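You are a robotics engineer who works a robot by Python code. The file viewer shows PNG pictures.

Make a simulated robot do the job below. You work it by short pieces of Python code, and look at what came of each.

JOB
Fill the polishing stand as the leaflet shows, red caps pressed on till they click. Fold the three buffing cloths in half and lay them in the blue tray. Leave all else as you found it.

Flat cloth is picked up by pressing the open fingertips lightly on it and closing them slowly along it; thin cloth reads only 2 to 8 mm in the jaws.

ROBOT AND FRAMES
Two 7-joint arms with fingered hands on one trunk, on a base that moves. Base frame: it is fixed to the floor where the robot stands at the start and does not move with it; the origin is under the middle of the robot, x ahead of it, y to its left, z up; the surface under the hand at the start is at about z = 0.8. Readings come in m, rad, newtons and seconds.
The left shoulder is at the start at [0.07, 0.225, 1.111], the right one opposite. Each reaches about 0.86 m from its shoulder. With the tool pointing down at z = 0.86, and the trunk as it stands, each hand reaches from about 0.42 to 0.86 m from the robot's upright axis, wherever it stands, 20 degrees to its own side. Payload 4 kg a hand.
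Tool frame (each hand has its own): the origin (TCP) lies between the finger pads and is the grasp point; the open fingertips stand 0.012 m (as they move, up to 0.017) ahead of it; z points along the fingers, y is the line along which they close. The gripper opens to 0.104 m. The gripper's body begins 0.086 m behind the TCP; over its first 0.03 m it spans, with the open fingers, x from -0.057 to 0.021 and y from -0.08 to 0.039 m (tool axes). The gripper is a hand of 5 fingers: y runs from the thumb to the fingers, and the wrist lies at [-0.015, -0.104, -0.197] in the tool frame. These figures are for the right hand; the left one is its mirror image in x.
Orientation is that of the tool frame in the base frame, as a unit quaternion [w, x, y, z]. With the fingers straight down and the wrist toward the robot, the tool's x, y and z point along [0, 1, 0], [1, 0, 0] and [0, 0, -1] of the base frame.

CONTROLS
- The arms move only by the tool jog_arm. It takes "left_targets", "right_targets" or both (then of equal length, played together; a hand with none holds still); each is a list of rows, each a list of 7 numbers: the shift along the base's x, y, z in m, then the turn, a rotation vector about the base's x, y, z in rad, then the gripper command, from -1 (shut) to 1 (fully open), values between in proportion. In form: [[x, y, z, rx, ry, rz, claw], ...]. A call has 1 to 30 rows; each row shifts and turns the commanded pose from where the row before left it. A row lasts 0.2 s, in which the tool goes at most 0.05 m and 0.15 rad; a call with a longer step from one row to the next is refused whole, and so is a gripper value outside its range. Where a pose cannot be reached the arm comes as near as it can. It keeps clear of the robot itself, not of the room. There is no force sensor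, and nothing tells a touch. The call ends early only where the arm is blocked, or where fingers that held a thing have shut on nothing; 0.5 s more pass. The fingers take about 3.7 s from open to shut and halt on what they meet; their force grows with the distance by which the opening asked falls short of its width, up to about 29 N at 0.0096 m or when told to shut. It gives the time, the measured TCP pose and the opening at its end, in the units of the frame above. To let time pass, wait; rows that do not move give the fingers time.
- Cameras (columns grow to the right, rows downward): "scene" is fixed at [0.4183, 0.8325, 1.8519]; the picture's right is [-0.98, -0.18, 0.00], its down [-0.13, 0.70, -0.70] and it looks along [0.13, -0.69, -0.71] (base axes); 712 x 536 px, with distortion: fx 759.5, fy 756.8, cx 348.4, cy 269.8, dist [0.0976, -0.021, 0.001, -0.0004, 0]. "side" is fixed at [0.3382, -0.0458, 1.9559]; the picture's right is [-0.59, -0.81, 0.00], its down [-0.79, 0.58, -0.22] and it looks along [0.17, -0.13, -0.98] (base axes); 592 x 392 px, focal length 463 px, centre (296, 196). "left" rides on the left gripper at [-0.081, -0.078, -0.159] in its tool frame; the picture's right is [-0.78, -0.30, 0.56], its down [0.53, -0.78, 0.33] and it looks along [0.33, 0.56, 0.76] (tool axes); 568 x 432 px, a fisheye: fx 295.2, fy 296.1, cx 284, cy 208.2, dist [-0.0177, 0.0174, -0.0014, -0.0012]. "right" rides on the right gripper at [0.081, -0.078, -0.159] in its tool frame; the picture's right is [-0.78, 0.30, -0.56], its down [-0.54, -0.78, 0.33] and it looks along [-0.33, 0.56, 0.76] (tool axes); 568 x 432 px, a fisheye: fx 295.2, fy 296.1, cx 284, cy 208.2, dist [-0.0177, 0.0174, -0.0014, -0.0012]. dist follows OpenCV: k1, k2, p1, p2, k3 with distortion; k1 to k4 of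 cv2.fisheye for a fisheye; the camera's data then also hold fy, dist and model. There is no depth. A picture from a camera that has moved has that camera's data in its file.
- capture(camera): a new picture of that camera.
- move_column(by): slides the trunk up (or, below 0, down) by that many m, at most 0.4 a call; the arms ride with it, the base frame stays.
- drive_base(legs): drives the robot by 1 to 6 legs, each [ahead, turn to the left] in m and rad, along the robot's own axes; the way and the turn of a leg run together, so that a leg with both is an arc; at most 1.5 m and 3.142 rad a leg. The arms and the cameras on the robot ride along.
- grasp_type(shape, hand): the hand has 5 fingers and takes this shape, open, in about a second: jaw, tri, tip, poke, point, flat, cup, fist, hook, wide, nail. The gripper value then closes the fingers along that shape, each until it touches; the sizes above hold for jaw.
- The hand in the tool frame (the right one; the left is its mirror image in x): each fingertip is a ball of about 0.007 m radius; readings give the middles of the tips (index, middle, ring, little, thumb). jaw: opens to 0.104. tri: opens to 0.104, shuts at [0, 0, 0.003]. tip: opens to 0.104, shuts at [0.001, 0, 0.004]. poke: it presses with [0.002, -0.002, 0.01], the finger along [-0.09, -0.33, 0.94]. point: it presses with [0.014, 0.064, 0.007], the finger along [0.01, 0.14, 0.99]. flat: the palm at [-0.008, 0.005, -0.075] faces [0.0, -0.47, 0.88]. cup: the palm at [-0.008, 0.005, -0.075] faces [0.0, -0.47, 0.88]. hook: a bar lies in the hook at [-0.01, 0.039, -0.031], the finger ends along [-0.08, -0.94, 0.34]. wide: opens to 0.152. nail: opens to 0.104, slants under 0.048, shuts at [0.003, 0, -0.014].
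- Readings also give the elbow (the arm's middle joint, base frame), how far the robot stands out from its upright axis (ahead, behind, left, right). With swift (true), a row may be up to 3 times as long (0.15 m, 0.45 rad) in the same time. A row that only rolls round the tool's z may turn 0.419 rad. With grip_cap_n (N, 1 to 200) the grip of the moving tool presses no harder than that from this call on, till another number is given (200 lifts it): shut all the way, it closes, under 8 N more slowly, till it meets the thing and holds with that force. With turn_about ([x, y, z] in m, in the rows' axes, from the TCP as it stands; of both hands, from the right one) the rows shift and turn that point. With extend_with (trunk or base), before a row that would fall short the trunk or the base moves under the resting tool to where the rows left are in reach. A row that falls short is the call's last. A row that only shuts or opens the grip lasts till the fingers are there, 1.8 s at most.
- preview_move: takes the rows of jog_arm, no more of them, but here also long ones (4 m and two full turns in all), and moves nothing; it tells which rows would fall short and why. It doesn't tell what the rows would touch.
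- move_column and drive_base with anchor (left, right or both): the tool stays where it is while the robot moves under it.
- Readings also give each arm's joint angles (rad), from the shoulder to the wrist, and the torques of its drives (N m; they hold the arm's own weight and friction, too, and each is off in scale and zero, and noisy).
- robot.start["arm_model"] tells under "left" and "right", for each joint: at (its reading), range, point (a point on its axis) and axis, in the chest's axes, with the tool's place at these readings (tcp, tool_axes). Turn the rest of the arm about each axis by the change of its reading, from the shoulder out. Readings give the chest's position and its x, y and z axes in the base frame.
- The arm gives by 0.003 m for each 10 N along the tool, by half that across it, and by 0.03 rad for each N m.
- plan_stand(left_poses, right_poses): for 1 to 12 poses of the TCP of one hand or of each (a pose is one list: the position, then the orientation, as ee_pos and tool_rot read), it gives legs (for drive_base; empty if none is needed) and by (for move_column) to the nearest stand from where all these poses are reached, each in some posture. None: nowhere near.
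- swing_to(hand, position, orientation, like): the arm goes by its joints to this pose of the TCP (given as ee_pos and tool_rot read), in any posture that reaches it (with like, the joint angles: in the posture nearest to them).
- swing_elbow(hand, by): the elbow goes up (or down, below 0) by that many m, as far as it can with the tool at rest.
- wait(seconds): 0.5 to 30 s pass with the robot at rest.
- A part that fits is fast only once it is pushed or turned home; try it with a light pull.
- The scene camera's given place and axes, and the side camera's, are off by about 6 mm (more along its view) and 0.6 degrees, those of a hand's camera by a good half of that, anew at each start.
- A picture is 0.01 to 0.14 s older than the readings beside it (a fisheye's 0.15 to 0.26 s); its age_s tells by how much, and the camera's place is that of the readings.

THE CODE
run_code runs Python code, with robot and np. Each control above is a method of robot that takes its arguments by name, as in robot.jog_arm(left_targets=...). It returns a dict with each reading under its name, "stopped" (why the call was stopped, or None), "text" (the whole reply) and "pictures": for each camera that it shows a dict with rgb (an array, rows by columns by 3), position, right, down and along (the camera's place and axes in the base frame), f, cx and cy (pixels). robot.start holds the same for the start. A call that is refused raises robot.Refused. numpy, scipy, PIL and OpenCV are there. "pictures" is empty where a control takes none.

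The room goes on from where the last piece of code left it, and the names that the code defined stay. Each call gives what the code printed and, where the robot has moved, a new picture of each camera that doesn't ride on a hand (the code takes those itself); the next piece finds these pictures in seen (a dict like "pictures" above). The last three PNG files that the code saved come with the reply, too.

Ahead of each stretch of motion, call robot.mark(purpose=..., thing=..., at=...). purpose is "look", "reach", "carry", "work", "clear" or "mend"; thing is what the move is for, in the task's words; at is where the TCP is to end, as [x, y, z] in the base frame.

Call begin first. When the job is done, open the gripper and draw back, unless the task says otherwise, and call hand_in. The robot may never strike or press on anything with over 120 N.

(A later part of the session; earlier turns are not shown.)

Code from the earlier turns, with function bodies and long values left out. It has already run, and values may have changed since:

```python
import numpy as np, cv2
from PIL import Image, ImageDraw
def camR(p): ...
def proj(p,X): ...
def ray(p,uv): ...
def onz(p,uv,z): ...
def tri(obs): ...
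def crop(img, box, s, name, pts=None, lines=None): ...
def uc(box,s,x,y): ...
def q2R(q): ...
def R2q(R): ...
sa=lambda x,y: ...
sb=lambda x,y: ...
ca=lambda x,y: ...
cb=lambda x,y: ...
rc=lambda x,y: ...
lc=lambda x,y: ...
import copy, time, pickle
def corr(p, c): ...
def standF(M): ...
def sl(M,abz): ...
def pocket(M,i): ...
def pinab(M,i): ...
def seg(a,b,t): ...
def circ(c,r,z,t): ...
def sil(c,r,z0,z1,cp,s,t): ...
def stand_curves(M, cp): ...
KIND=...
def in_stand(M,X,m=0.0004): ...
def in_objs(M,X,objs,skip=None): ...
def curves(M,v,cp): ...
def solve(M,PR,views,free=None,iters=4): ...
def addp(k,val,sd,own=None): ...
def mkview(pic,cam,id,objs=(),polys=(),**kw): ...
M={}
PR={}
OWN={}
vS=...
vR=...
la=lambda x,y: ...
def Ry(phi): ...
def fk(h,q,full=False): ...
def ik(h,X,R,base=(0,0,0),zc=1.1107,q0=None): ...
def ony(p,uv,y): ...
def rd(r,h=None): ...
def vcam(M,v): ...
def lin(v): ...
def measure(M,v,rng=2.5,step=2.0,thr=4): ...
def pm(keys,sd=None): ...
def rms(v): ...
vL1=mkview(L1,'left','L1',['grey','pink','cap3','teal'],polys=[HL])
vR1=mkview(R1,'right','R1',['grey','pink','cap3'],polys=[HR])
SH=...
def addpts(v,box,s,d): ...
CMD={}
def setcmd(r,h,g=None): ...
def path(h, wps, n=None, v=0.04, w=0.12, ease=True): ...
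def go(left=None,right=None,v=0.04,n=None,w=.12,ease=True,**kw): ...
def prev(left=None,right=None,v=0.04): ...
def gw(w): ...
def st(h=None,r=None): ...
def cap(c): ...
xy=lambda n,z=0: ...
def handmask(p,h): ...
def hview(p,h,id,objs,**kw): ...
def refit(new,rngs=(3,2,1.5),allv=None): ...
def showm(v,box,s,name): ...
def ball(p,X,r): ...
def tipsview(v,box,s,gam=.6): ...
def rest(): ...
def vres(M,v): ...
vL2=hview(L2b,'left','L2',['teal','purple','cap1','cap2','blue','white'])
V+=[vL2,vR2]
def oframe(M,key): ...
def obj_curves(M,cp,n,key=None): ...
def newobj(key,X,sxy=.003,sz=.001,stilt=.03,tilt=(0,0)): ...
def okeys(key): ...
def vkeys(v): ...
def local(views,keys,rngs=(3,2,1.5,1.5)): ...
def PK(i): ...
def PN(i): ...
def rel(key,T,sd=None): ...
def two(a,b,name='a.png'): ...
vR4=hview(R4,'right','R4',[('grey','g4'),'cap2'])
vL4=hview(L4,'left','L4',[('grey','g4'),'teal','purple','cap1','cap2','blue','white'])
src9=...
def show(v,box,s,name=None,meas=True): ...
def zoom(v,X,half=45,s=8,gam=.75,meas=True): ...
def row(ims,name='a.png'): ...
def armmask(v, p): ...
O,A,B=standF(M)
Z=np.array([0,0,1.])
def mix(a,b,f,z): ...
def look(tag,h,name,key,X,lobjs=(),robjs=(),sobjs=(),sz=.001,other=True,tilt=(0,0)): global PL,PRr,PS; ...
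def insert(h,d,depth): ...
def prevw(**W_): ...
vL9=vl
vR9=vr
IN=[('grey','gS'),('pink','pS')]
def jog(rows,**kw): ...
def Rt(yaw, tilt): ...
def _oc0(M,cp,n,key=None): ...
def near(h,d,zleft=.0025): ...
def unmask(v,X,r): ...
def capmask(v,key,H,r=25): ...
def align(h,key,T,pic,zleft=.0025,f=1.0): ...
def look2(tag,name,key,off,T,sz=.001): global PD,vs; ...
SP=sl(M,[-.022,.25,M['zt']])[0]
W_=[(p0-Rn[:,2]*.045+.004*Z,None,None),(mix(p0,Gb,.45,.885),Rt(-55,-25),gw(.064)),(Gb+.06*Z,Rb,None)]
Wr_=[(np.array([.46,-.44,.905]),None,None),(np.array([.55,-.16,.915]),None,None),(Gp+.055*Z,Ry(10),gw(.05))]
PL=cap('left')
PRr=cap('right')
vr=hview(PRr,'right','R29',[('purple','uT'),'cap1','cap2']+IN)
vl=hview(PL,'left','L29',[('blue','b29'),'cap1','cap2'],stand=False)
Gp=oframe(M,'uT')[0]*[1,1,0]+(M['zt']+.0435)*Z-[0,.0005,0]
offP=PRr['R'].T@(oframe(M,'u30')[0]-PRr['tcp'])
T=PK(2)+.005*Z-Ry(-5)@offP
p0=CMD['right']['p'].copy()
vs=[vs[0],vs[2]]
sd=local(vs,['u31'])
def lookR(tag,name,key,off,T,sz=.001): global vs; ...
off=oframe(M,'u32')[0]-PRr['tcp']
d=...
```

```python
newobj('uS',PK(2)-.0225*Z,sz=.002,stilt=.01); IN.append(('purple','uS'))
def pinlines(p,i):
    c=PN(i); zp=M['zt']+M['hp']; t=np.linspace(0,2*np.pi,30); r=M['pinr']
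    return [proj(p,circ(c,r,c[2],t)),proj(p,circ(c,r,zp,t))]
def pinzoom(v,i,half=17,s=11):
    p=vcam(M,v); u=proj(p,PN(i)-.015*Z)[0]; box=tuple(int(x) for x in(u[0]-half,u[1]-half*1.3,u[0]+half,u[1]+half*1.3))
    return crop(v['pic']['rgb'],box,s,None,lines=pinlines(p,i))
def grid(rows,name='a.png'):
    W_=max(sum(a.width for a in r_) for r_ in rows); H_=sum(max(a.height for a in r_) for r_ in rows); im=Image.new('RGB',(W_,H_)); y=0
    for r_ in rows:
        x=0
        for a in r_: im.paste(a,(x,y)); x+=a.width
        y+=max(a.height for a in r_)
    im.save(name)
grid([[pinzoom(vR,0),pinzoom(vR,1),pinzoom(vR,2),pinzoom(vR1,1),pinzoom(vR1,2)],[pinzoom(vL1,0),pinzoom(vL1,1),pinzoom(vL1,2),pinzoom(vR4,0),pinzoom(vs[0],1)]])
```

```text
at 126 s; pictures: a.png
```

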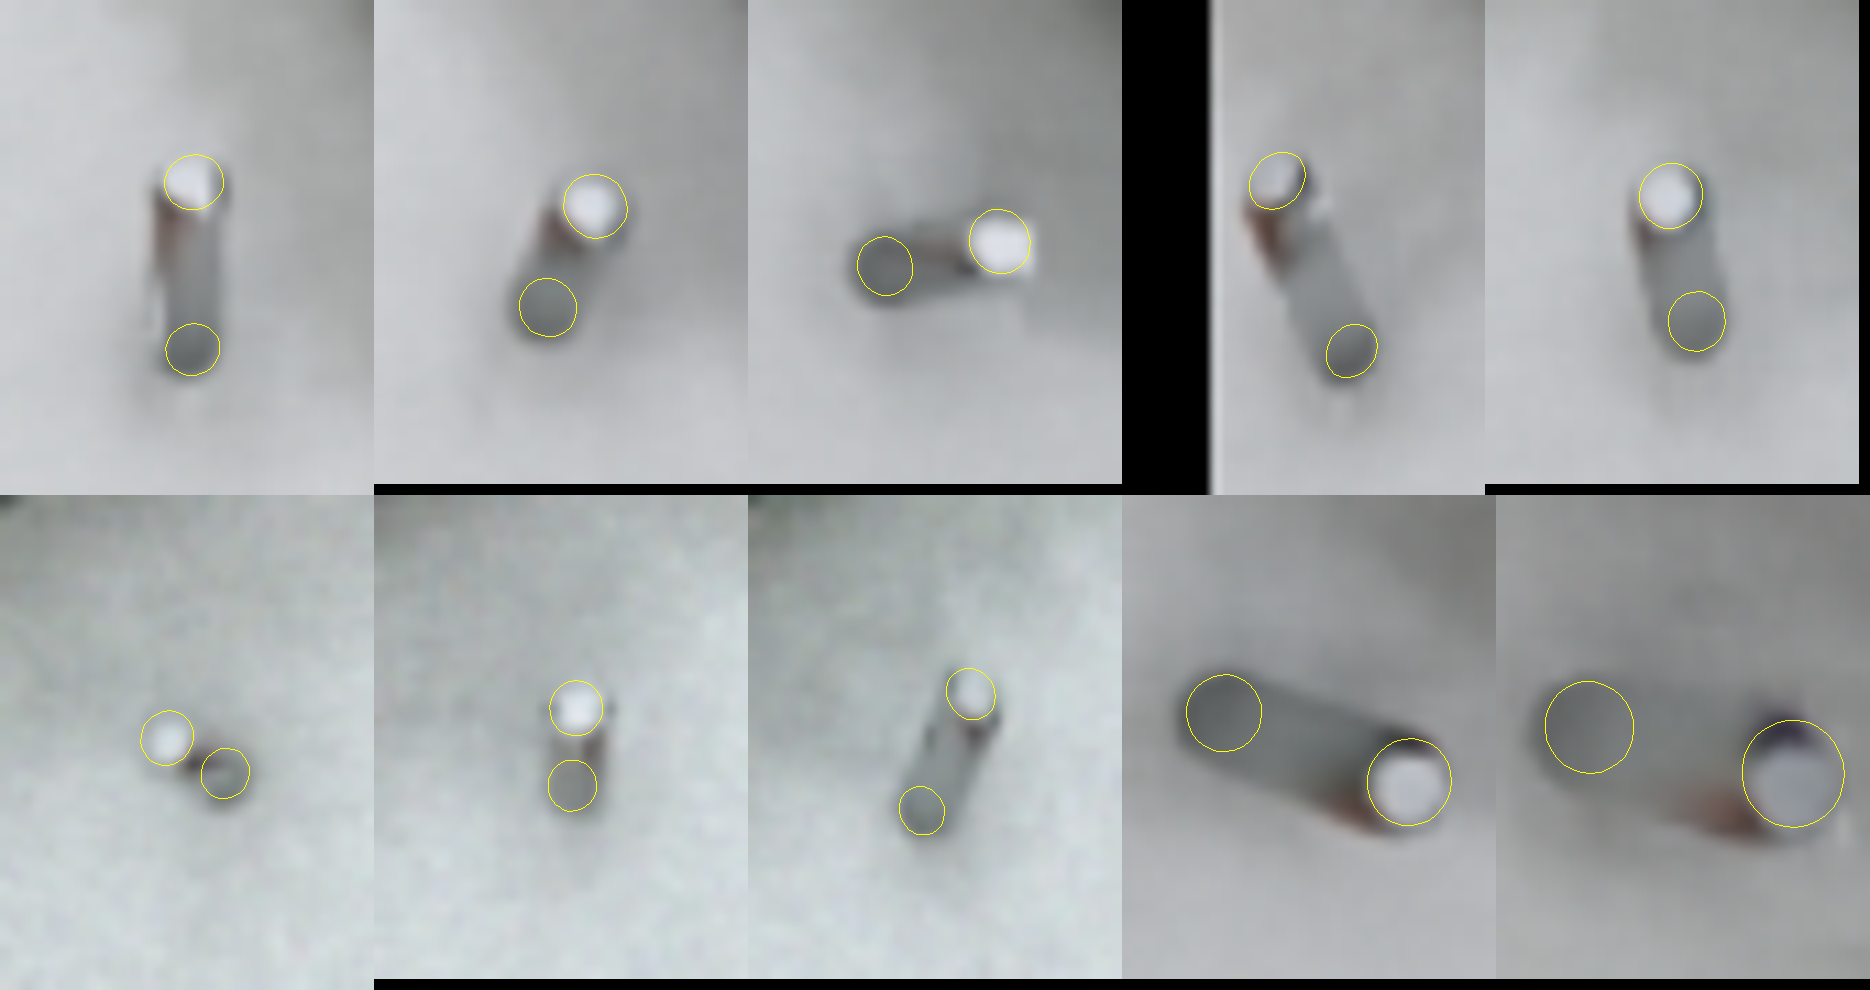

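```python
M['pina']=-.0422; M['pinp']=.0998; M['pinr']=.004
src11=r'''
_oc01=_oc0
def _oc0(M,cp,n,key=None):
    C=_oc01(M,cp,n,key); key=key or n
    if KIND[n]=='w':
        c=(M[key+'x'],M[key+'y']); z0=M['zt']+M.get(key+'z',0); an=np.arctan2(cp[1]-c[1],cp[0]-c[0])
        C[f'{key}.fl']=(lambda t: circ(c,M['wfr'],z0+M['wfz'],t+an),(-1.75,1.75))
    return C
'''
open('lib11.py','w').write(src11); exec(src11)
addp('wfr',.0243,.002); addp('wfz',.004,.002)
Vw=[vl,vR9,vL2,vS]
for rng in (2.5,2,1.5):
    for v in Vw: measure(M,v,rng)
    sd=solve(M,PR,Vw,free=['wfr','wfz','wH','whr','wr','b29x','b29y','blackx','blacky'],iters=3)
pm(['wfr','wfz','wH','whr','wr','b29x','b29y','blackx','blacky'],sd)
a=zoom(vl,xy('blue',.81),45,7); b=zoom(vR9,xy('black',.81),45,7)
p0=CMD['right']['p'].copy(); G=xy('black',M['zt']+.0165)
robot.mark(purpose='clear',thing='purple bottle',at=(p0+.06*Z).tolist())
jog({'right':[[0,0,-.0005,0,0,0,gw(.046)]]})
robot.mark(purpose='reach',thing='black wheel',at=G.tolist())
go(right=[(p0+.035*Z,Ry(-5),None),(p0+.07*Z-.03*A,Ry(-8),None),(np.array([.42,-.42,.915]),Ry(-35),gw(.062)),(G+.05*Z+[.01,.01,0],Ry(-70),None),(G+.02*Z,None,None),(G,None,None)],v=.042)
st('right')
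jog({'right':[[0,0,0,0,0,0,-1]]},grip_cap_n=12)
rest(); st('right'); PRr=cap('right'); print(PRr['tips'][[0,1,4]])
newobj('k34',xy('black',M['zt']),sz=.0003,stilt=.02); vr=hview(PRr,'right','R34',[('black','k34')],stand=False)
sd=local([vr],['k34']); rel('k34',xy('black',M['zt']),sd); offK=PRr['R'].T@(oframe(M,'k34')[0]-PRr['tcp']); print(offK)
row([a,b,zoom(vr,G,55,6)])
```

```text
wfr=0.0239(0.1) wfz=0.0073(0.2) wH=0.0209(0.1) whr=0.0047(0.1) wr=0.0199(0.0) b29x=0.5899(0.1) b29y=0.2596(0.1) blackx=0.2379(0.1) blacky=-0.6578(0.1)
right [ 0.2374 -0.6563  0.8165] err mm [-0.5  1.5 -0.2] yaw -69.9 roterr [0.004 0.003 0.003] w 0.0626 q [ 0.83  1.87 -1.33  2.12  0.74 -0.94  1.61] el [-0.081, -0.535, 1.167]
t 132.3 stopped None chest z 1.1097
right [ 0.2376 -0.6567  0.8167] err mm [-0.3  1.1 -0. ] yaw -69.9 roterr [0.004 0.003 0.003] w 0.0335 q [ 0.83  1.87 -1.33  2.12  0.74 -0.94  1.61] el [-0.081, -0.535, 1.167]
t 134.9 stopped None chest z 1.1097
[[ 0.0089  0.0221  0.0034]
 [-0.0093  0.025   0.0031]
 [-0.0013 -0.0257  0.0027]]
k34 base [ 0.2362 -0.656   0.8003] minus target: a -2.26 b 1.18 z 0.03 mm axis a,b deg [-0.3  0.2] sd [np.float64(0.73), np.float64(0.87), np.float64(0.3), np.float64(14.72), np.float64(14.89)]
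[-0.0011 -0.0011  0.0164]
at 135 s; pictures: scene, side, a.png
```

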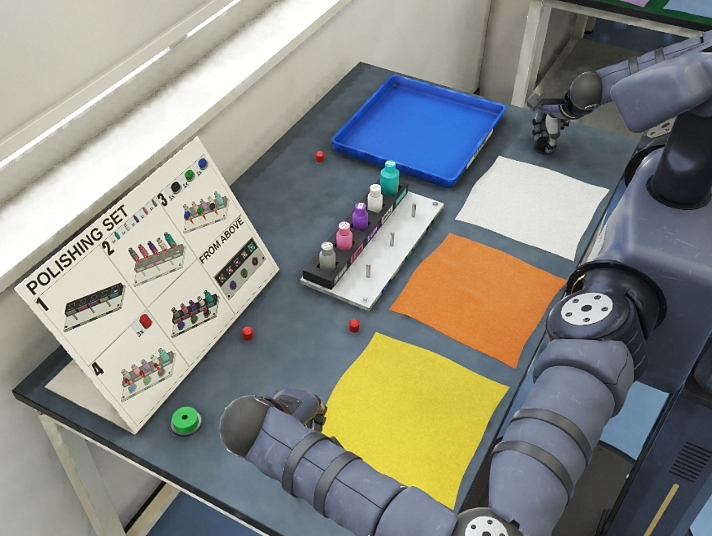

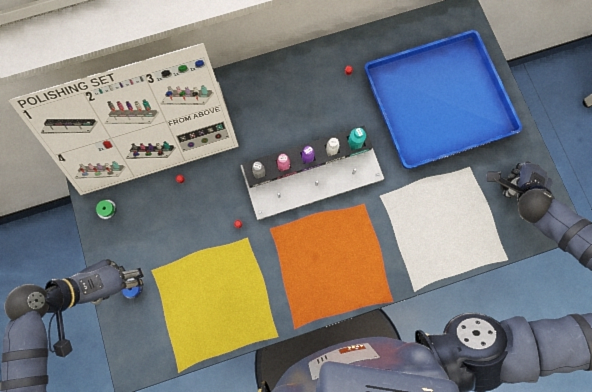

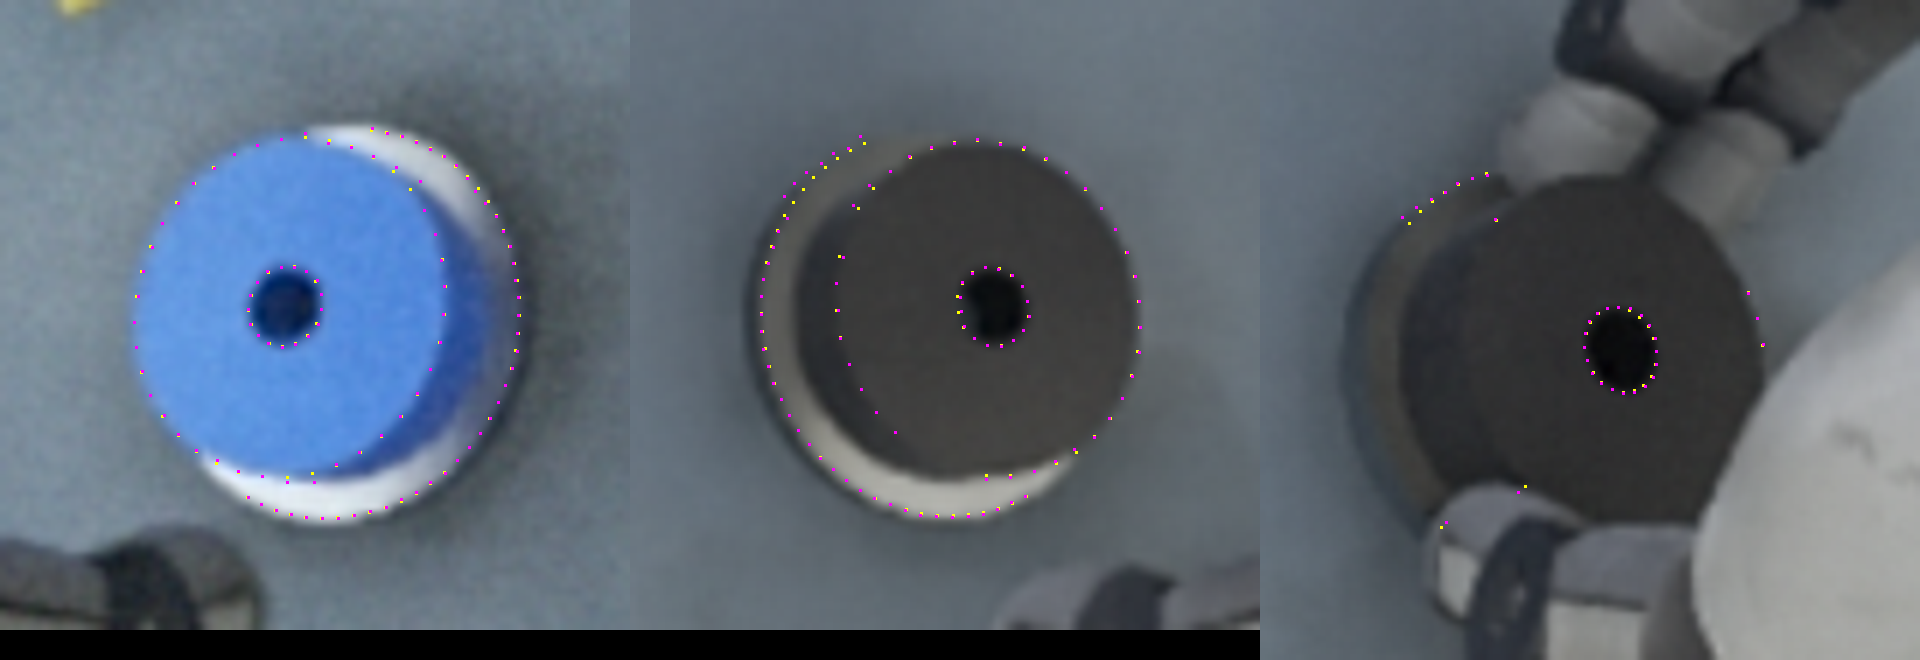

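```python
T=PN(2)+.004*Z-Ry(-70)@offK
robot.mark(purpose='carry',thing='black wheel',at=(T-.038*Z).tolist())
jog({'right':[[z_*.3,z_*.35,z_,0,0,0,-1] for z_ in(.002,.004,.006,.006)]})
rest(); st('right'); P2=cap('right'); print(P2['tips'][[0,1,4]])
row([crop(((p['rgb']/255.)**.7*255).astype(np.uint8),(220,200,350,330),6,None) for p in (PRr,P2)])
```

```text
right [ 0.2433 -0.6504  0.8348] err mm [-0.   1.1  0.1] yaw -69.9 roterr [0.004 0.003 0.003] w 0.0335 q [ 0.84  1.89 -1.28  2.15  0.79 -0.99  1.57] el [-0.084, -0.532, 1.17]
t 136.6 stopped None chest z 1.1097
[[ 0.0089  0.0221  0.0034]
 [-0.0093  0.025   0.0031]
 [ 0.0004 -0.0252  0.0032]]
at 137 s; pictures: scene, side, a.png
```

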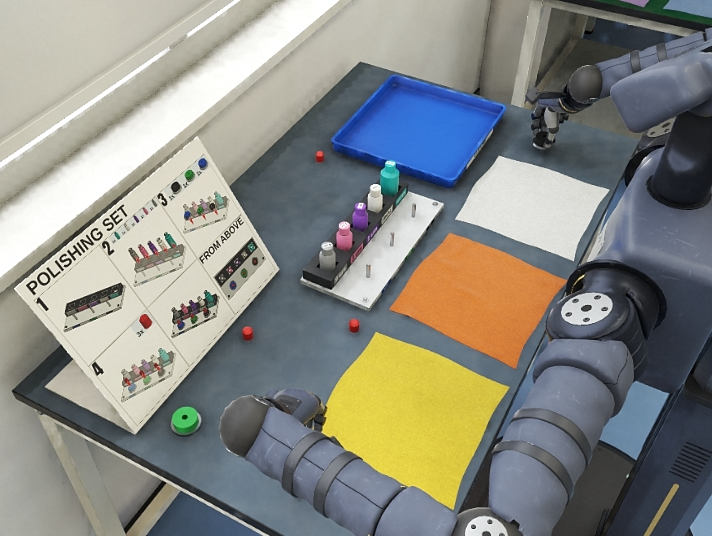

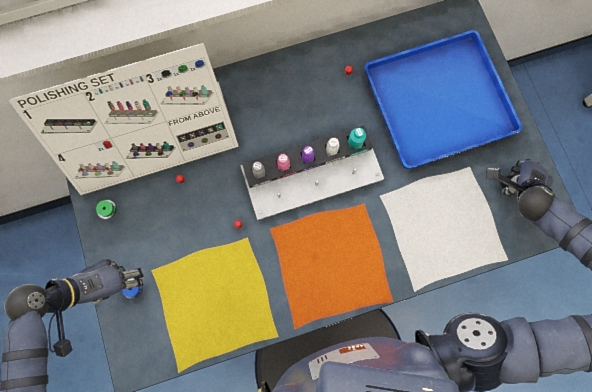

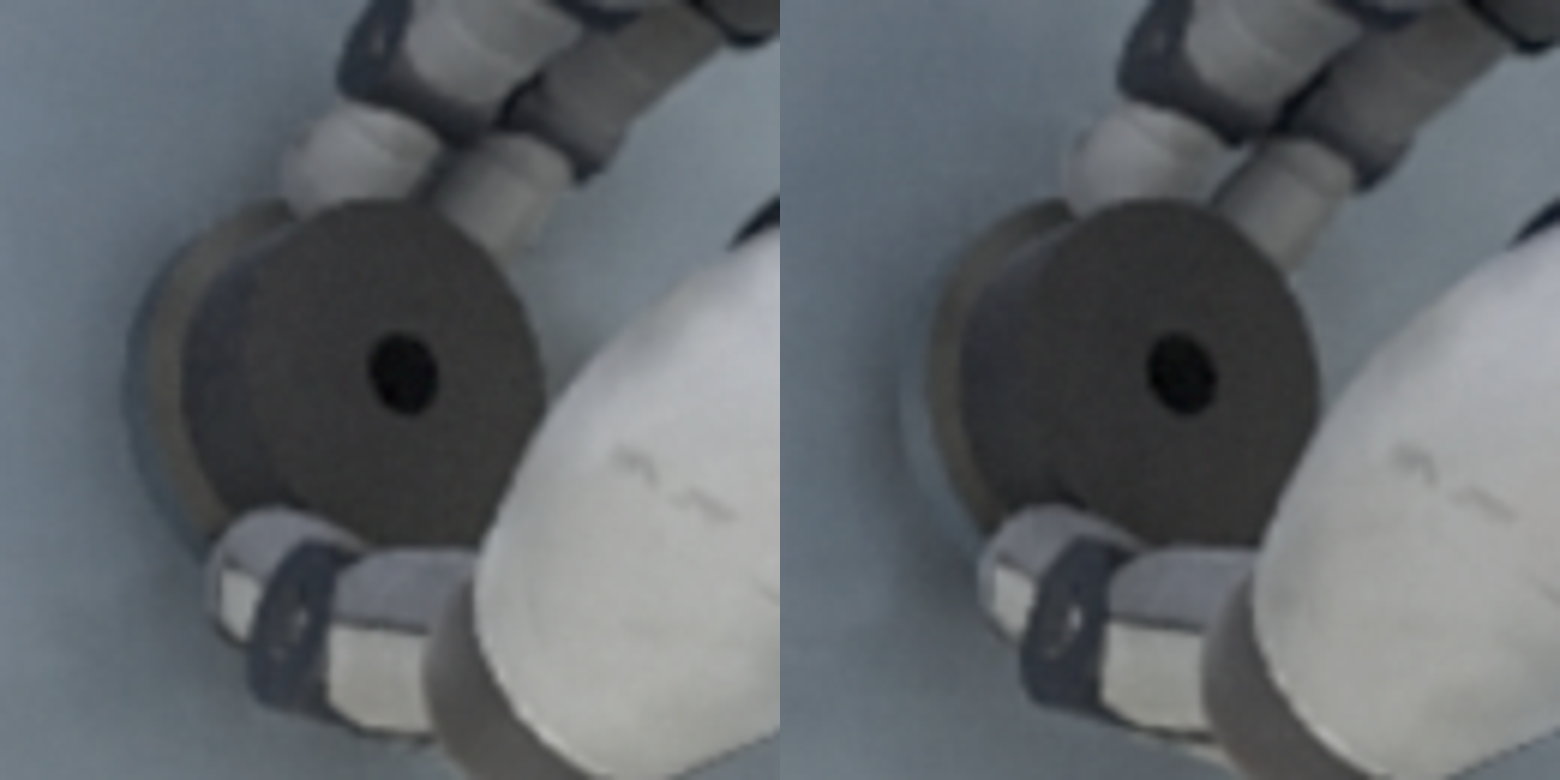

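```python
Rk=Ry(-77); T=PN(2)+.004*Z-Rk@offK; p0=CMD['right']['p'].copy()
W_=[(mix(p0,T,.5,.858),Ry(-73),None),(mix(p0,T,.93,T[2]+.005),Rk,None),(T,Rk,None)]
prevw(right=W_+[(T-.038*Z,None,None)])
go(right=W_,v=.022)
def lookW(tag,h,name,key,off,T,sz=.0005,stilt=.02,use=(0,2),extra=()):
    global vs
    o=IN+list(extra)
    vs=look(tag,h,name,key,off,lobjs=o,robjs=o,sobjs=o,sz=sz); vs=[vs[i] for i in use]
    for k in(key+'tx',key+'ty'): PR[k]=(0,stilt)
    c,R=oframe(M,key); unmask(vs[0],c+R[:,2]*M[KIND[name]+'H'],24 if KIND[name]=='w' else 12)
    sd=local(vs,[key]); pm(vkeys(vs[0])); return rel(key,T,sd)
d=lookW('35','right','black','k35',Rk@offK,PN(2))
row([zoom(vs[0],PN(2),75,6),zoom(vs[1],PN(2),35,9)])
```

```text
every row is in reach
right fingertips at the last pose, as now bent (base frame): [[0.515, -0.372, 0.825], [0.498, -0.379, 0.825], [0.476, -0.354, 0.895], [0.464, -0.357, 0.9], [0.495, -0.329, 0.826]]
right [ 0.5012 -0.3532  0.8671] err mm [0.1 0.7 0.4] yaw -76.8 roterr [0.004 0.004 0.004] w 0.0319 q [ 1.5   0.63 -1.62  1.96  1.   -1.95  2.27] el [0.281, -0.507, 1.086]
t 141.8 stopped None chest z 1.1081
R35_0=0.0009 R35_1=0.0008 R35_2=0.0000 R35_3=0.0006 R35_4=0.0019 R35_5=0.0049
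k35 base [ 0.4972 -0.3516  0.8506] minus target: a -2.87 b 0.58 z 4.27 mm axis a,b deg [-1.9 -2.5] sd [np.float64(0.25), np.float64(0.38), np.float64(0.39), np.float64(13.57), np.float64(12.95)]
at 142 s; pictures: scene, side, a.png
```

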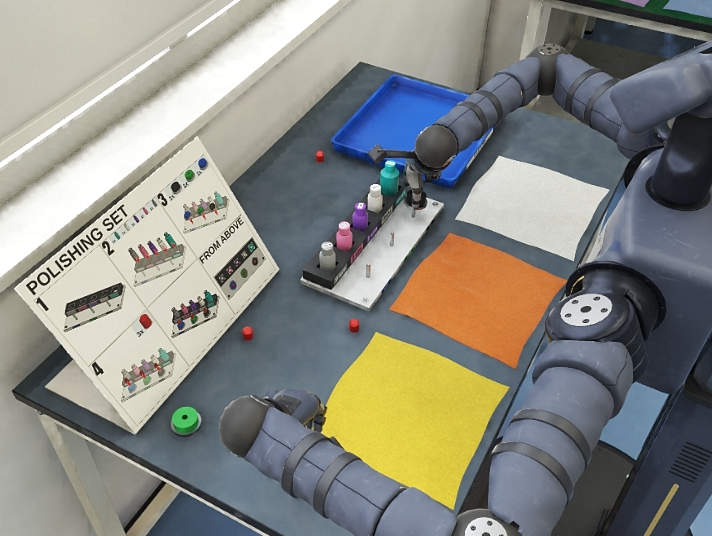

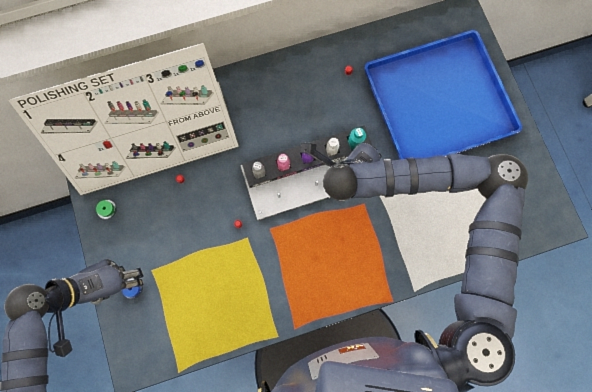

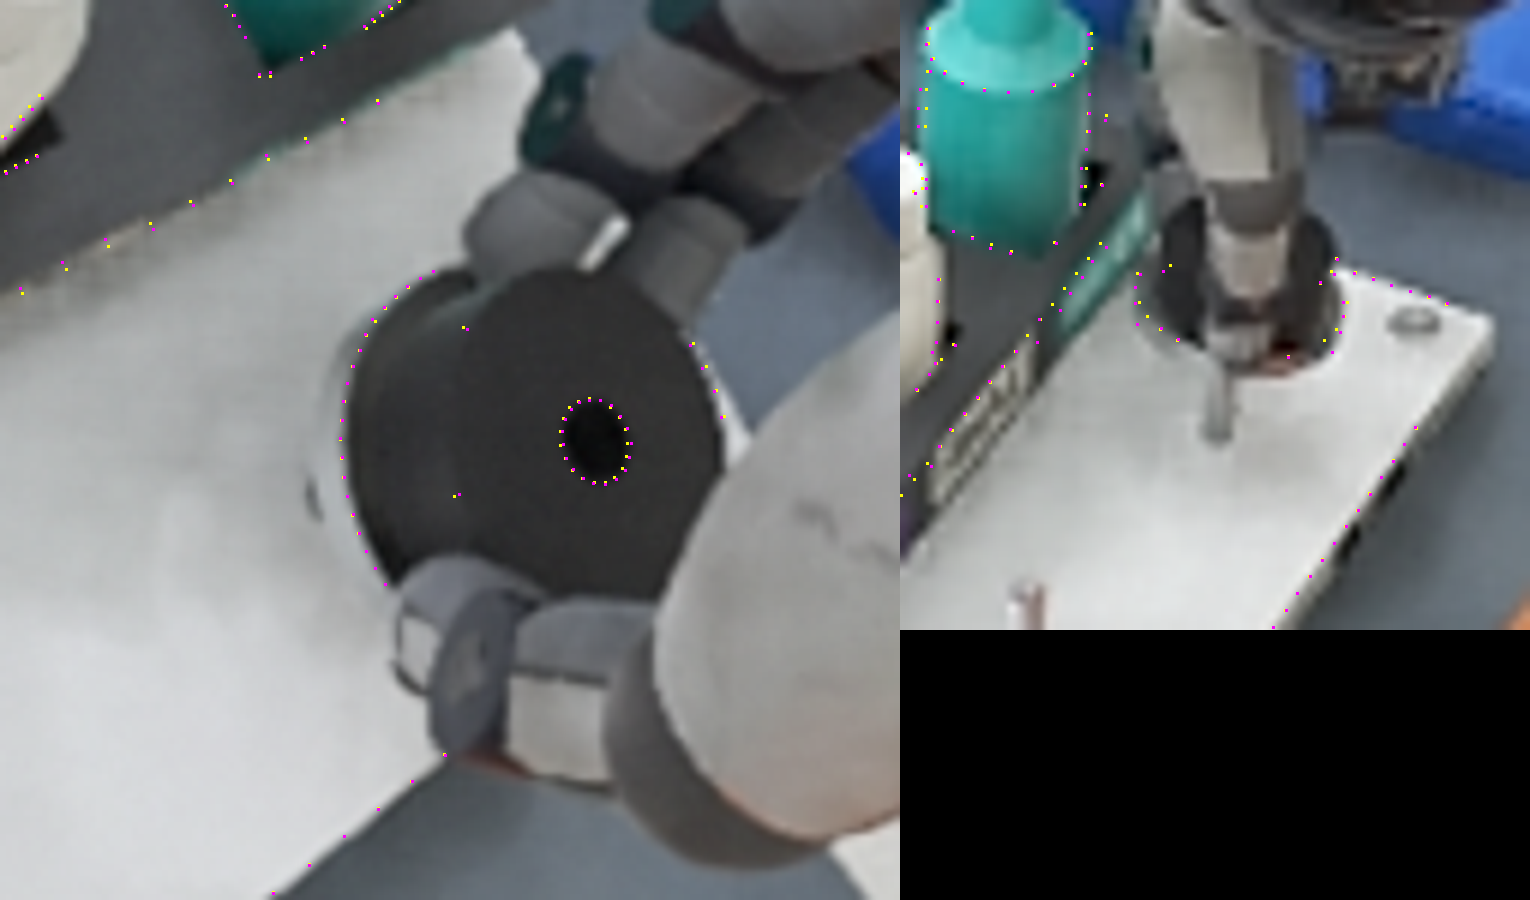

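```python
v35=vs
def gfit(views,rngs=(2,1.5),extra=()):
    own=set()
    for v in views: own|={k for _,k in v['objs']}|set(v.get('pts',{}))|{v['id'],v['cam']}
    free=[k for k in PR if (OWN.get(k) in own) or k in['ox','oy','psi','zt','hp','hb','hl','bd','pf','pl','pa','pitch','b0x','b0y','b0t']+list(extra)]
    for rng in rngs:
        for v in views: measure(M,v,rng)
        sd=solve(M,PR,views,free=free,iters=2)
    return sd
for k in ('gS','pS','tS','wS','uS'):
    PR[k+'z']=(M['hp']+M['hb']-.0225,.0005)
t=time.time()
V2=V+[vR4,vL4,vL9,vR9,vl]+v35
sd=gfit(V2); print(time.time()-t)
pm(SH,sd); pm([f'{c}{i}' for c in('left','right') for i in range(6)],sd); pm(vkeys(v35[0])); d=rel('k35',PN(2),sd); print(PN(2))
for k,i in(('gS',0),('pS',1),('uS',2),('wS',3),('tS',4)): rel(k,PK(i))
print('in hand now',PRr['R'].T@(oframe(M,'k35')[0]-PRr['tcp']),offK)
row([crop(((p['rgb']/255.)**.7*255).astype(np.uint8),(220,200,350,330),5,None) for p in (P2,PRr)]+[show(v35[0],(0,0,400,432),1.6)])
```

```text
5.652570962905884
ox=0.5714(0.4) oy=-0.2715(0.4) psi=-0.3186(1.0) zt=0.7998(1.0) hp=0.0120(0.1) hb=0.0249(0.1) hl=0.1649(0.1) bd=0.0633(0.1) pf=-0.0809(0.1) pl=0.1692(0.1) pa=0.0295(0.1) pb0=0.0002 pb4=-0.0000 pitch=0.0648(0.0) hw=0.0160 hw4=0.0200 pfl=0.0024 sbr=0.0148 sbcr=0.0101 sbH=0.0722 tbr=0.0188 tbcr=0.0101 tbH=0.0901 wr=0.0199 wH=0.0209 whr=0.0047 cr=0.0084 cH=0.0176
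left0=-0.0021(0.6) left1=-0.0005(0.5) left2=0.0033(1.0) left3=0.0013(0.9) left4=-0.0010(1.0) left5=-0.0041(1.0) right0=-0.0011(0.6) right1=0.0002(0.5) right2=0.0002(0.9) right3=-0.0057(1.1) right4=0.0035(1.0) right5=-0.0014(1.0)
R35_0=0.0002 R35_1=0.0001 R35_2=0.0000 R35_3=-0.0005 R35_4=0.0011 R35_5=0.0008
k35 base [ 0.4979 -0.3518  0.8499] minus target: a -2.40 b 0.49 z 4.11 mm axis a,b deg [-1.8 -2.5] sd [np.float64(0.5), np.float64(0.56), np.float64(0.39), np.float64(13.71), np.float64(12.99)]
[ 0.5001 -0.353   0.8458]
gS base [ 0.6401 -0.1569  0.8143] minus target: a -0.15 b 0.53 z -22.42 mm axis a,b deg [-0.2  0.1] sd 
pS base [ 0.6203 -0.2214  0.8136] minus target: a 1.26 b -2.08 z -23.14 mm axis a,b deg [-0.7  0.8] sd 
uS base [ 0.5988 -0.2805  0.8142] minus target: a -0.64 b -0.19 z -22.52 mm axis a,b deg [0.6 0.1] sd 
wS base [ 0.5792 -0.3429  0.8145] minus target: a 0.26 b -0.76 z -22.21 mm axis a,b deg [0.5 0.6] sd 
tS base [ 0.5587 -0.4021  0.8144] minus target: a -0.63 b 1.49 z -22.34 mm axis a,b deg [ 0.6 -0. ] sd 
in hand now [-0.0028 -0.002   0.0172] [-0.0011 -0.0011  0.0164]
at 142 s; pictures: a.png
```

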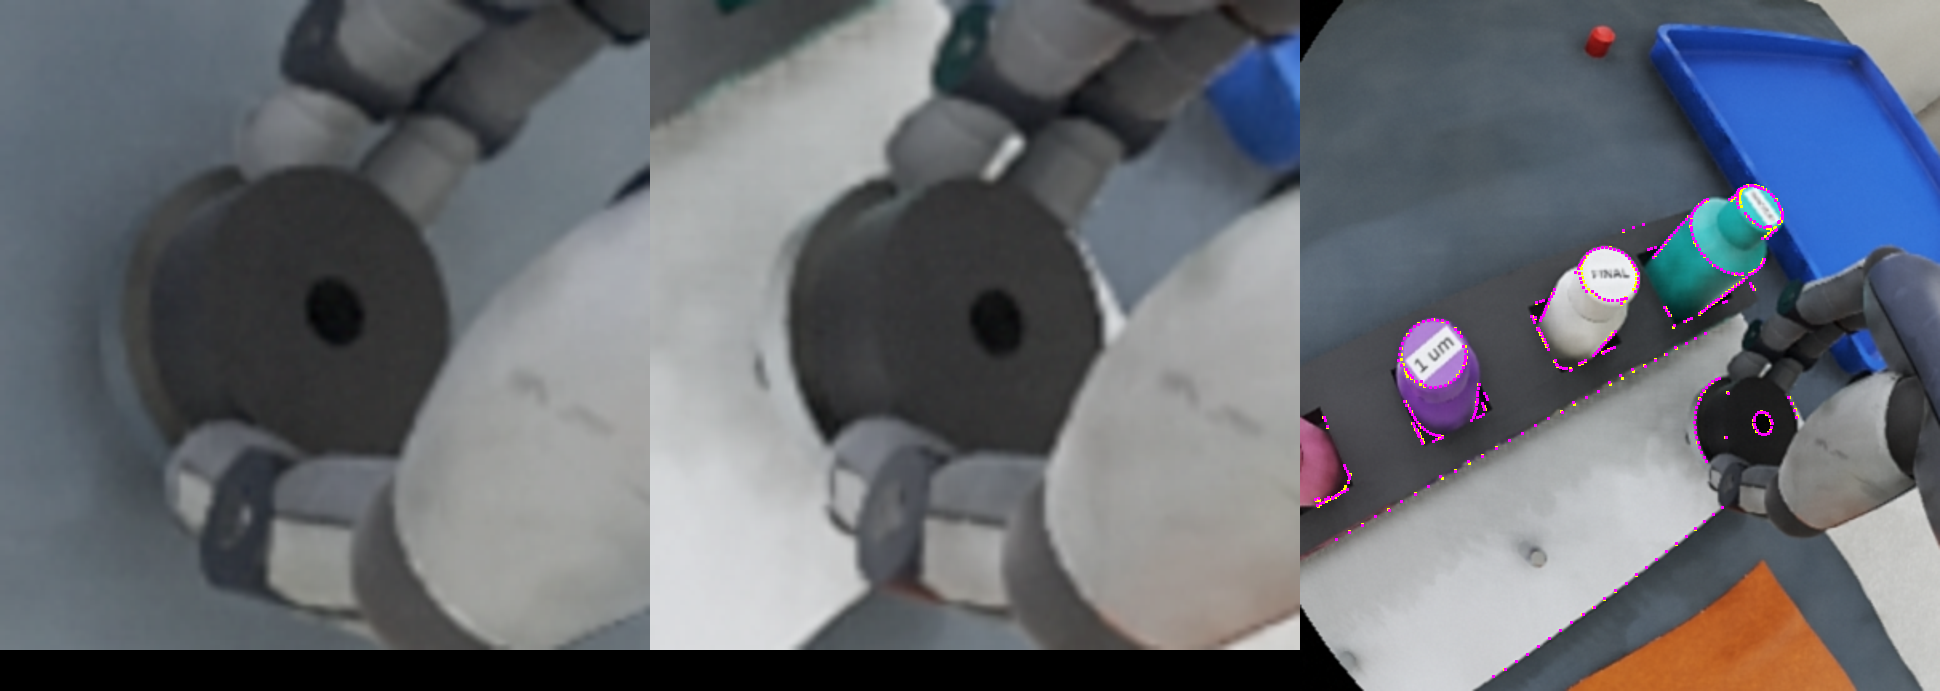

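```python
off=align('right','k35',PN(2),PRr,zleft=.002,f=.7)
d=lookW('36','right','black','k36',off,PN(2))
row([zoom(vs[0],PN(2),55,7),zoom(vs[1],PN(2),25,12)])
```

```text
right [ 0.5036 -0.3537  0.8647] err mm [-0.1  1.   0.1] yaw -77.2 roterr [ 0.007  0.004 -0.005] w 0.0308 q [ 1.55  0.6  -1.69  1.92  1.05 -1.93  2.28] el [0.29, -0.5, 1.099]
t 143.1 stopped None chest z 1.108
R36_0=0.0005 R36_1=0.0003 R36_2=0.0000 R36_3=-0.0005 R36_4=0.0008 R36_5=0.0006
k36 base [ 0.4993 -0.3527  0.8476] minus target: a -0.86 b 0.10 z 1.78 mm axis a,b deg [-0.7  0.1] sd [np.float64(0.37), np.float64(0.41), np.float64(0.39), np.float64(13.72), np.float64(15.5)]
at 143 s; pictures: scene, side, a.png
```

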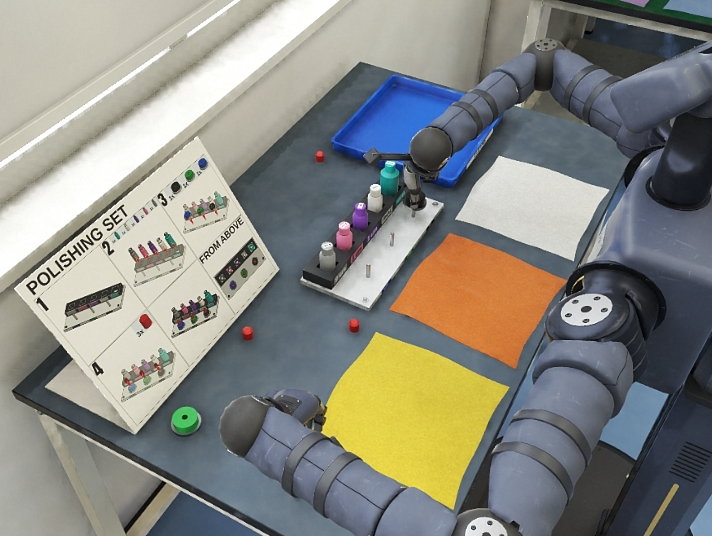

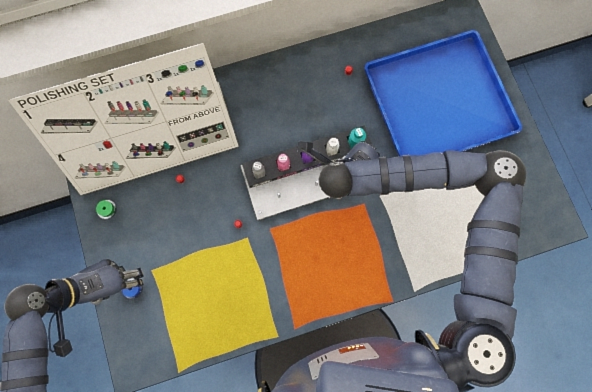

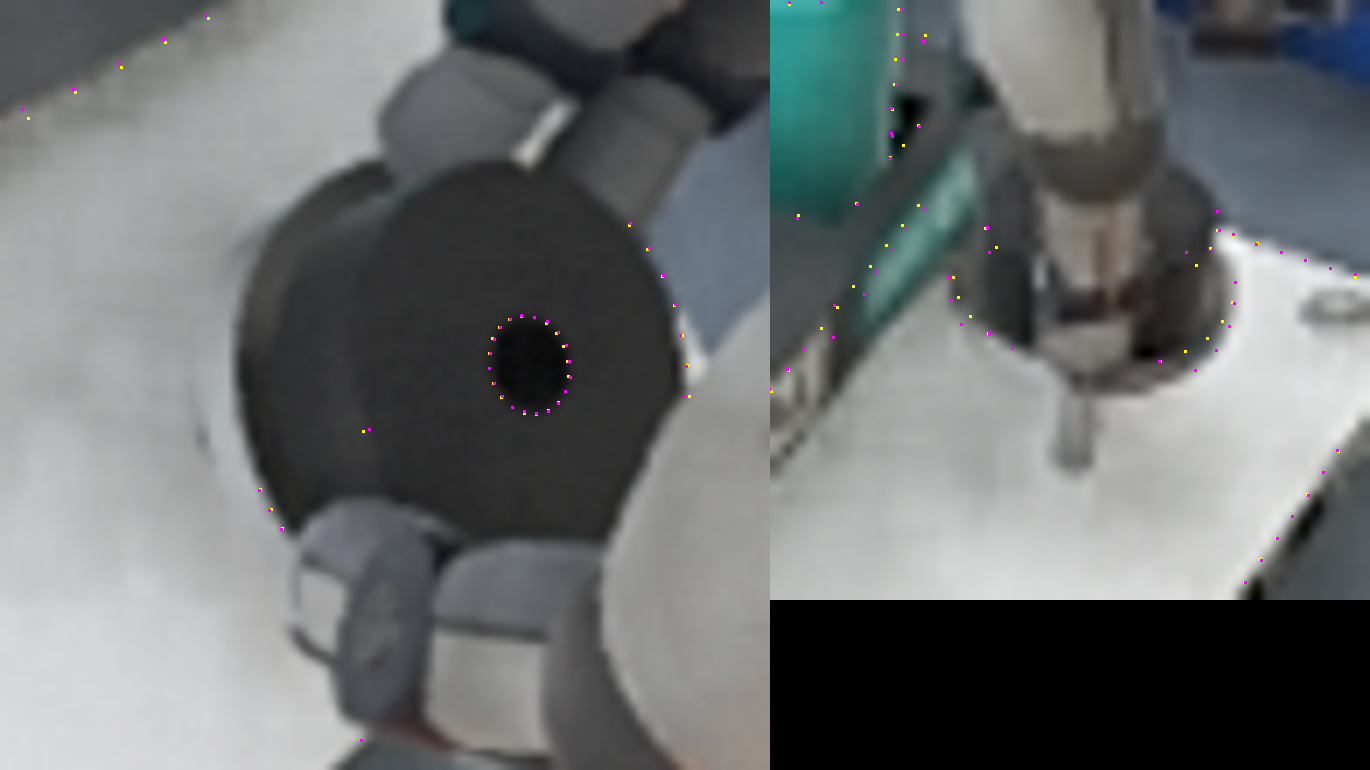

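```python
v=vs[0]; p=vcam(M,v); C=curves(M,v,p['position']); f,(t0,t1)=C['k36.fl']; t=np.linspace(t0,t1,20); uu=proj(p,f(t))
print([(int(x),int(y),int(v['mask'][int(y),int(x)])) for x,y in uu])
X=f(t); dd=p['position']-X; dd/=np.linalg.norm(dd,axis=1)[:,None]; Y=X[:,None]+dd[:,None]*np.arange(.001,.12,.001)[None,:,None]
print(in_stand(M,Y).any(1),in_objs(M,Y,v['objs'],'k36').any(1))
row([crop(v['pic']['rgb'],v['box'][0],7,None,lines=[uu])])
```

```text
[(272, 234, 1), (267, 234, 1), (262, 235, 1), (258, 238, 1), (253, 241, 1), (250, 246, 1), (247, 252, 1), (246, 258, 1), (245, 264, 1), (246, 271, 1), (248, 278, 1), (250, 284, 0), (254, 289, 0), (258, 294, 1), (263, 298, 1), (268, 300, 1), (274, 302, 1), (279, 302, 1), (284, 301, 1), (289, 298, 1)]
[False False False False False False False False False False False False False False False False False False False False] [False False False False False False False False False False False False False False False False False False False False]
at 143 s; pictures: a.png
```

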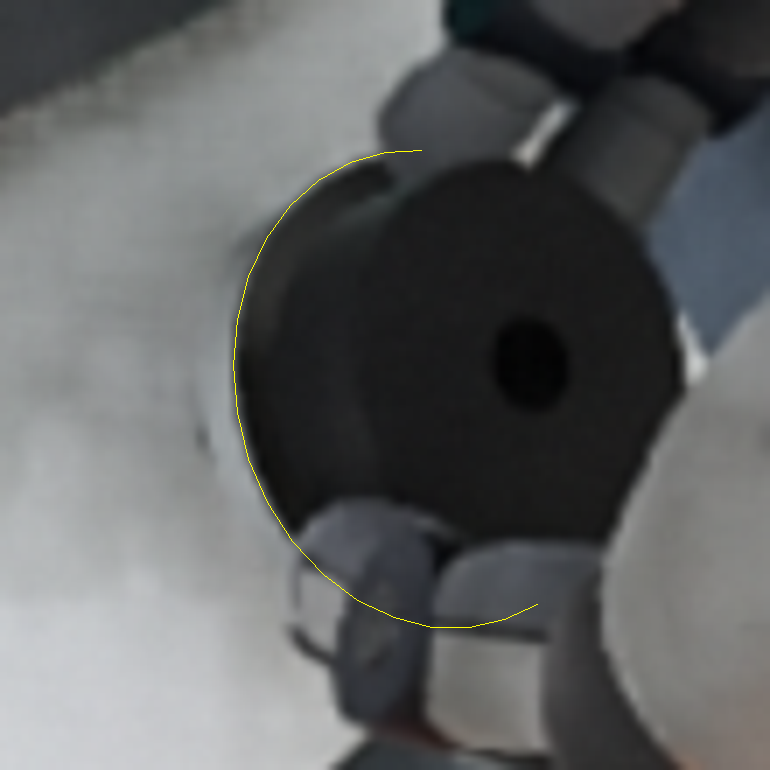

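```python
src9b=src9.replace("for q,dd in zip(u,d):\n            if np.all(abs(q)<2000):","for q,dd,x in zip(u,d,X):\n            if np.all(abs(q)<2000) and (x-c['position'])@c['along']>.3*dd:")
assert src9b!=src9; exec(src9b); open('lib9.py','w').write(src9b)
off=oframe(M,'k36')[0]-PRr['tcp']
p0=CMD['right']['p'].copy(); c=-d*[1,1,0]
go(right=[(p0+c-.001*Z,None,None),(p0+c-.010*Z,None,None)],v=.003)
d=lookW('37','right','black','k37',off,PN(2),sz=.002); print('in hand',oframe(M,'k37')[0]-PRr['tcp'],off)
row([zoom(vs[0],PN(2),55,7),zoom(vs[1],PN(2),25,12)])
```

```text
right [ 0.5047 -0.3539  0.855 ] err mm [0.2 1.2 0.4] yaw -77.2 roterr [ 0.007  0.004 -0.005] w 0.0308 q [ 1.65  0.58 -1.84  1.92  1.12 -1.83  2.33] el [0.294, -0.496, 1.123]
t 144.8 stopped None chest z 1.1048
R37_0=0.0005 R37_1=0.0003 R37_2=-0.0001 R37_3=-0.0008 R37_4=0.0010 R37_5=0.0003
k37 base [ 0.5004 -0.3523  0.8382] minus target: a 0.08 b 0.81 z -7.64 mm axis a,b deg [-0.2  0.2] sd [np.float64(0.29), np.float64(0.5), np.float64(0.57), np.float64(13.13), np.float64(12.69)]
in hand [-0.0043  0.0016 -0.0168] [-0.0043  0.001  -0.0171]
at 145 s; pictures: scene, side, a.png
```

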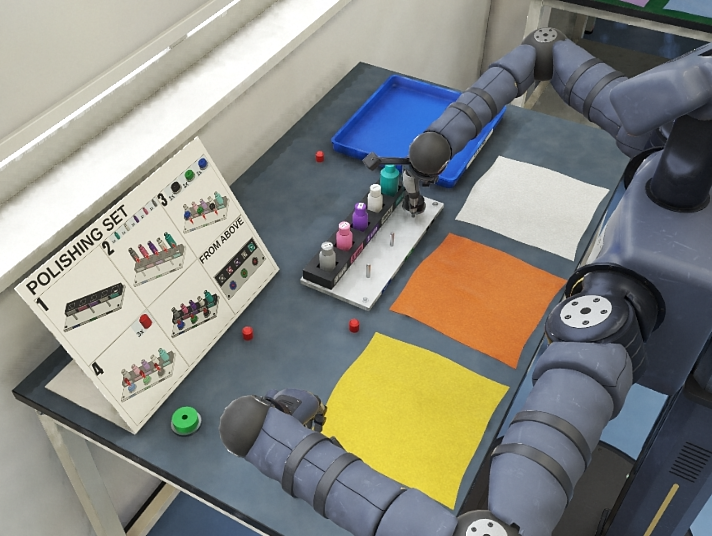

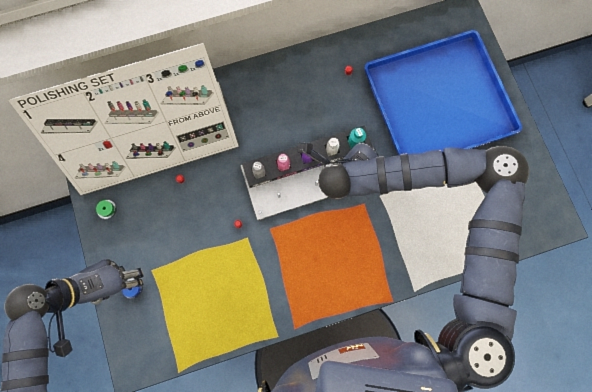

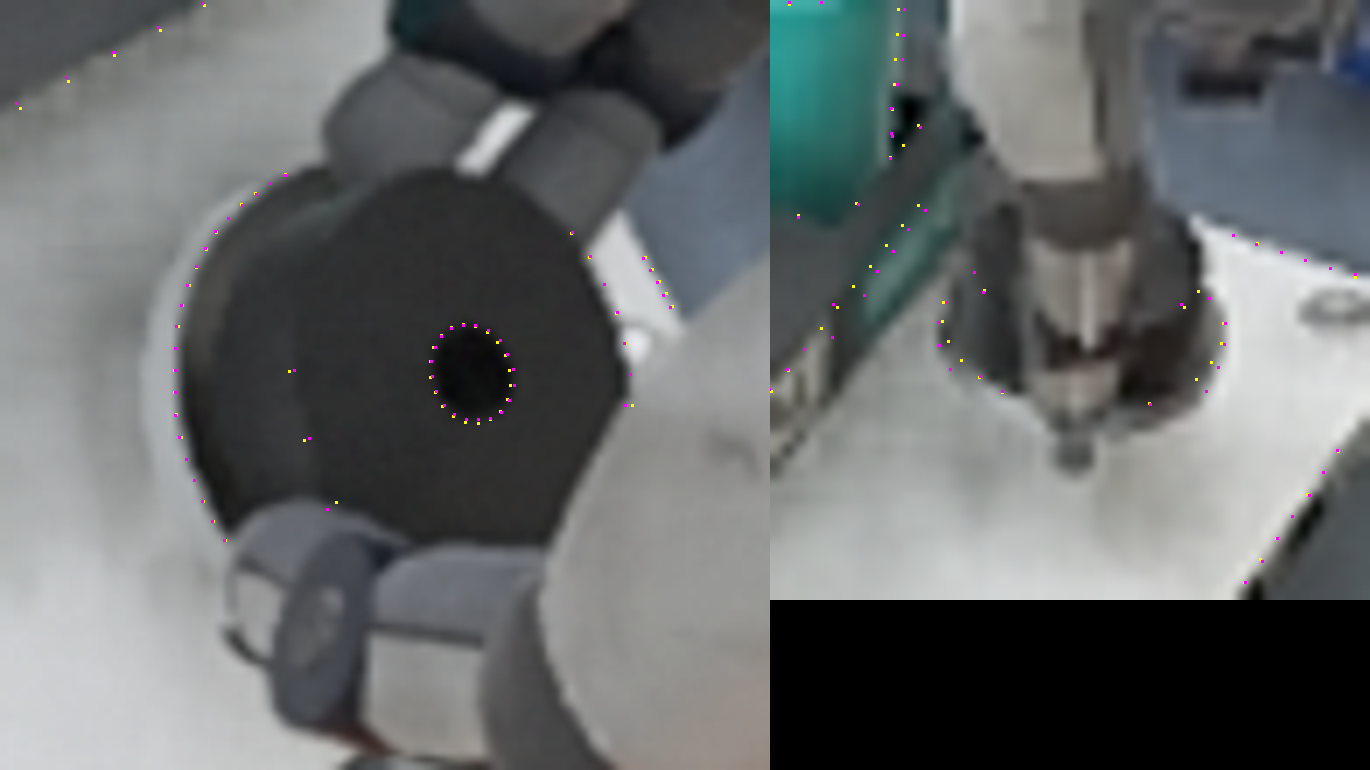

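```python
p0=CMD['right']['p'].copy()
go(right=[(p0-.0258*Z-.0004*B,None,None)],v=.006); st('right')
PK_=cap('right')
robot.mark(purpose='clear',thing='black wheel',at=xy('cap3',.87).tolist())
jog({'right':[[0,0,0,0,0,0,gw(.046)]]})
p0=CMD['right']['p'].copy(); Gc=xy('cap3',.865)
W_=[(p0+.04*Z-.003*A,None,None),(p0+.075*Z-.01*A-.05*B,Ry(-68),None),(np.array([.60,-.52,.905]),Ry(-40),None),(Gc,Ry(-25),gw(.04))]
prevw(right=W_+[(xy('cap3',.813),None,None)])
go(right=W_,v=.04)
Gb=oframe(M,'b29')[0]*[1,1,0]+(M['zt']+.0180)*Z+[-.0004,.0006,0]
robot.mark(purpose='reach',thing='blue wheel',at=Gb.tolist())
go(left=[(Gb,None,gw(.058))],v=.02)
jog({'left':[[0,0,0,0,0,0,-1]]},grip_cap_n=12)
rest(); st(); PL=cap('left'); PRr=cap('right'); PS=cap('scene'); print(PL['tips'][[0,1,4]])
newobj('b38',xy('blue',M['zt']),sz=.0003,stilt=.01); vl=hview(PL,'left','L38',[('blue','b38')],stand=False); unmask(vl,xy('blue',.821),20)
sd=local([vl],['b38']); rel('b38',xy('blue',M['zt']),sd); offB=PL['R'].T@(oframe(M,'b38')[0]-PL['tcp']); print(offB)
newobj('kS',PN(2)-.034*Z,sz=.003,stilt=.01); vsx=mkview(PS,'scene','S38',[('black','kS')]+IN); local([vsx],['kS']); rel('kS',PN(2))
newobj('c3',xy('cap3',M['zt']),sz=.0002,stilt=.002); vr=hview(PRr,'right','R38',[('cap3','c3')]+IN); local([vr],['c3']); rel('c3',xy('cap3',M['zt'])); vR38=vr
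row([zoom(vl,Gb,55,6),zoom(vsx,PN(2),30,10),zoom(vr,xy('cap3',.81),30,10)])
```

```text
right [ 0.5049 -0.3543  0.8296] err mm [0.5 1.2 0.8] yaw -77.2 roterr [ 0.007  0.004 -0.005] w 0.0308 q [ 1.64  0.55 -1.92  1.9   1.1  -1.76  2.37] el [0.299, -0.491, 1.122]
t 146.0 stopped None chest z 1.1072
every row is in reach
right fingertips at the last pose, as now bent (base frame): [[0.766, -0.523, 0.809], [0.758, -0.539, 0.809], [0.718, -0.538, 0.871], [0.712, -0.548, 0.877], [0.706, -0.505, 0.811]]
left [0.59   0.2594 0.8174] err mm [ 0.1 -0.6 -0.4] yaw -99.8 roterr [-0.004  0.002  0.004] w 0.0324 q [ 1.01  1.55 -1.29  1.7   2.2  -1.17 -1.49] el [0.349, 0.482, 1.098]
right [ 0.7349 -0.5179  0.8653] err mm [0.1 1.  0.3] yaw -24.9 roterr [0.004 0.005 0.002] w 0.0405 q [ 1.57  0.44 -1.78  0.76  1.4  -0.86  0.56] el [0.327, -0.463, 1.103]
t 154.4 stopped None chest z 1.1069
[[-0.0087  0.022   0.0043]
 [ 0.0089  0.0247  0.0041]
 [-0.0001 -0.0256  0.0035]]
b38 base [0.5907 0.2598 0.7998] minus target: a 0.31 b 0.22 z 0.00 mm axis a,b deg [ 0.1 -0.2] sd [np.float64(0.7), np.float64(0.74), np.float64(0.29), np.float64(7.95), np.float64(7.29)]
[ 0.0006 -0.0005  0.0176]
kS base [ 0.5001 -0.3523  0.8119] minus target: a -0.16 b 0.66 z -33.89 mm axis a,b deg [-0.   0.2] sd 
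c3 base [ 0.7343 -0.5191  0.7998] minus target: a -0.42 b -0.41 z 0.06 mm axis a,b deg [-0.  0.] sd
at 154 s; pictures: scene, side, a.png
```

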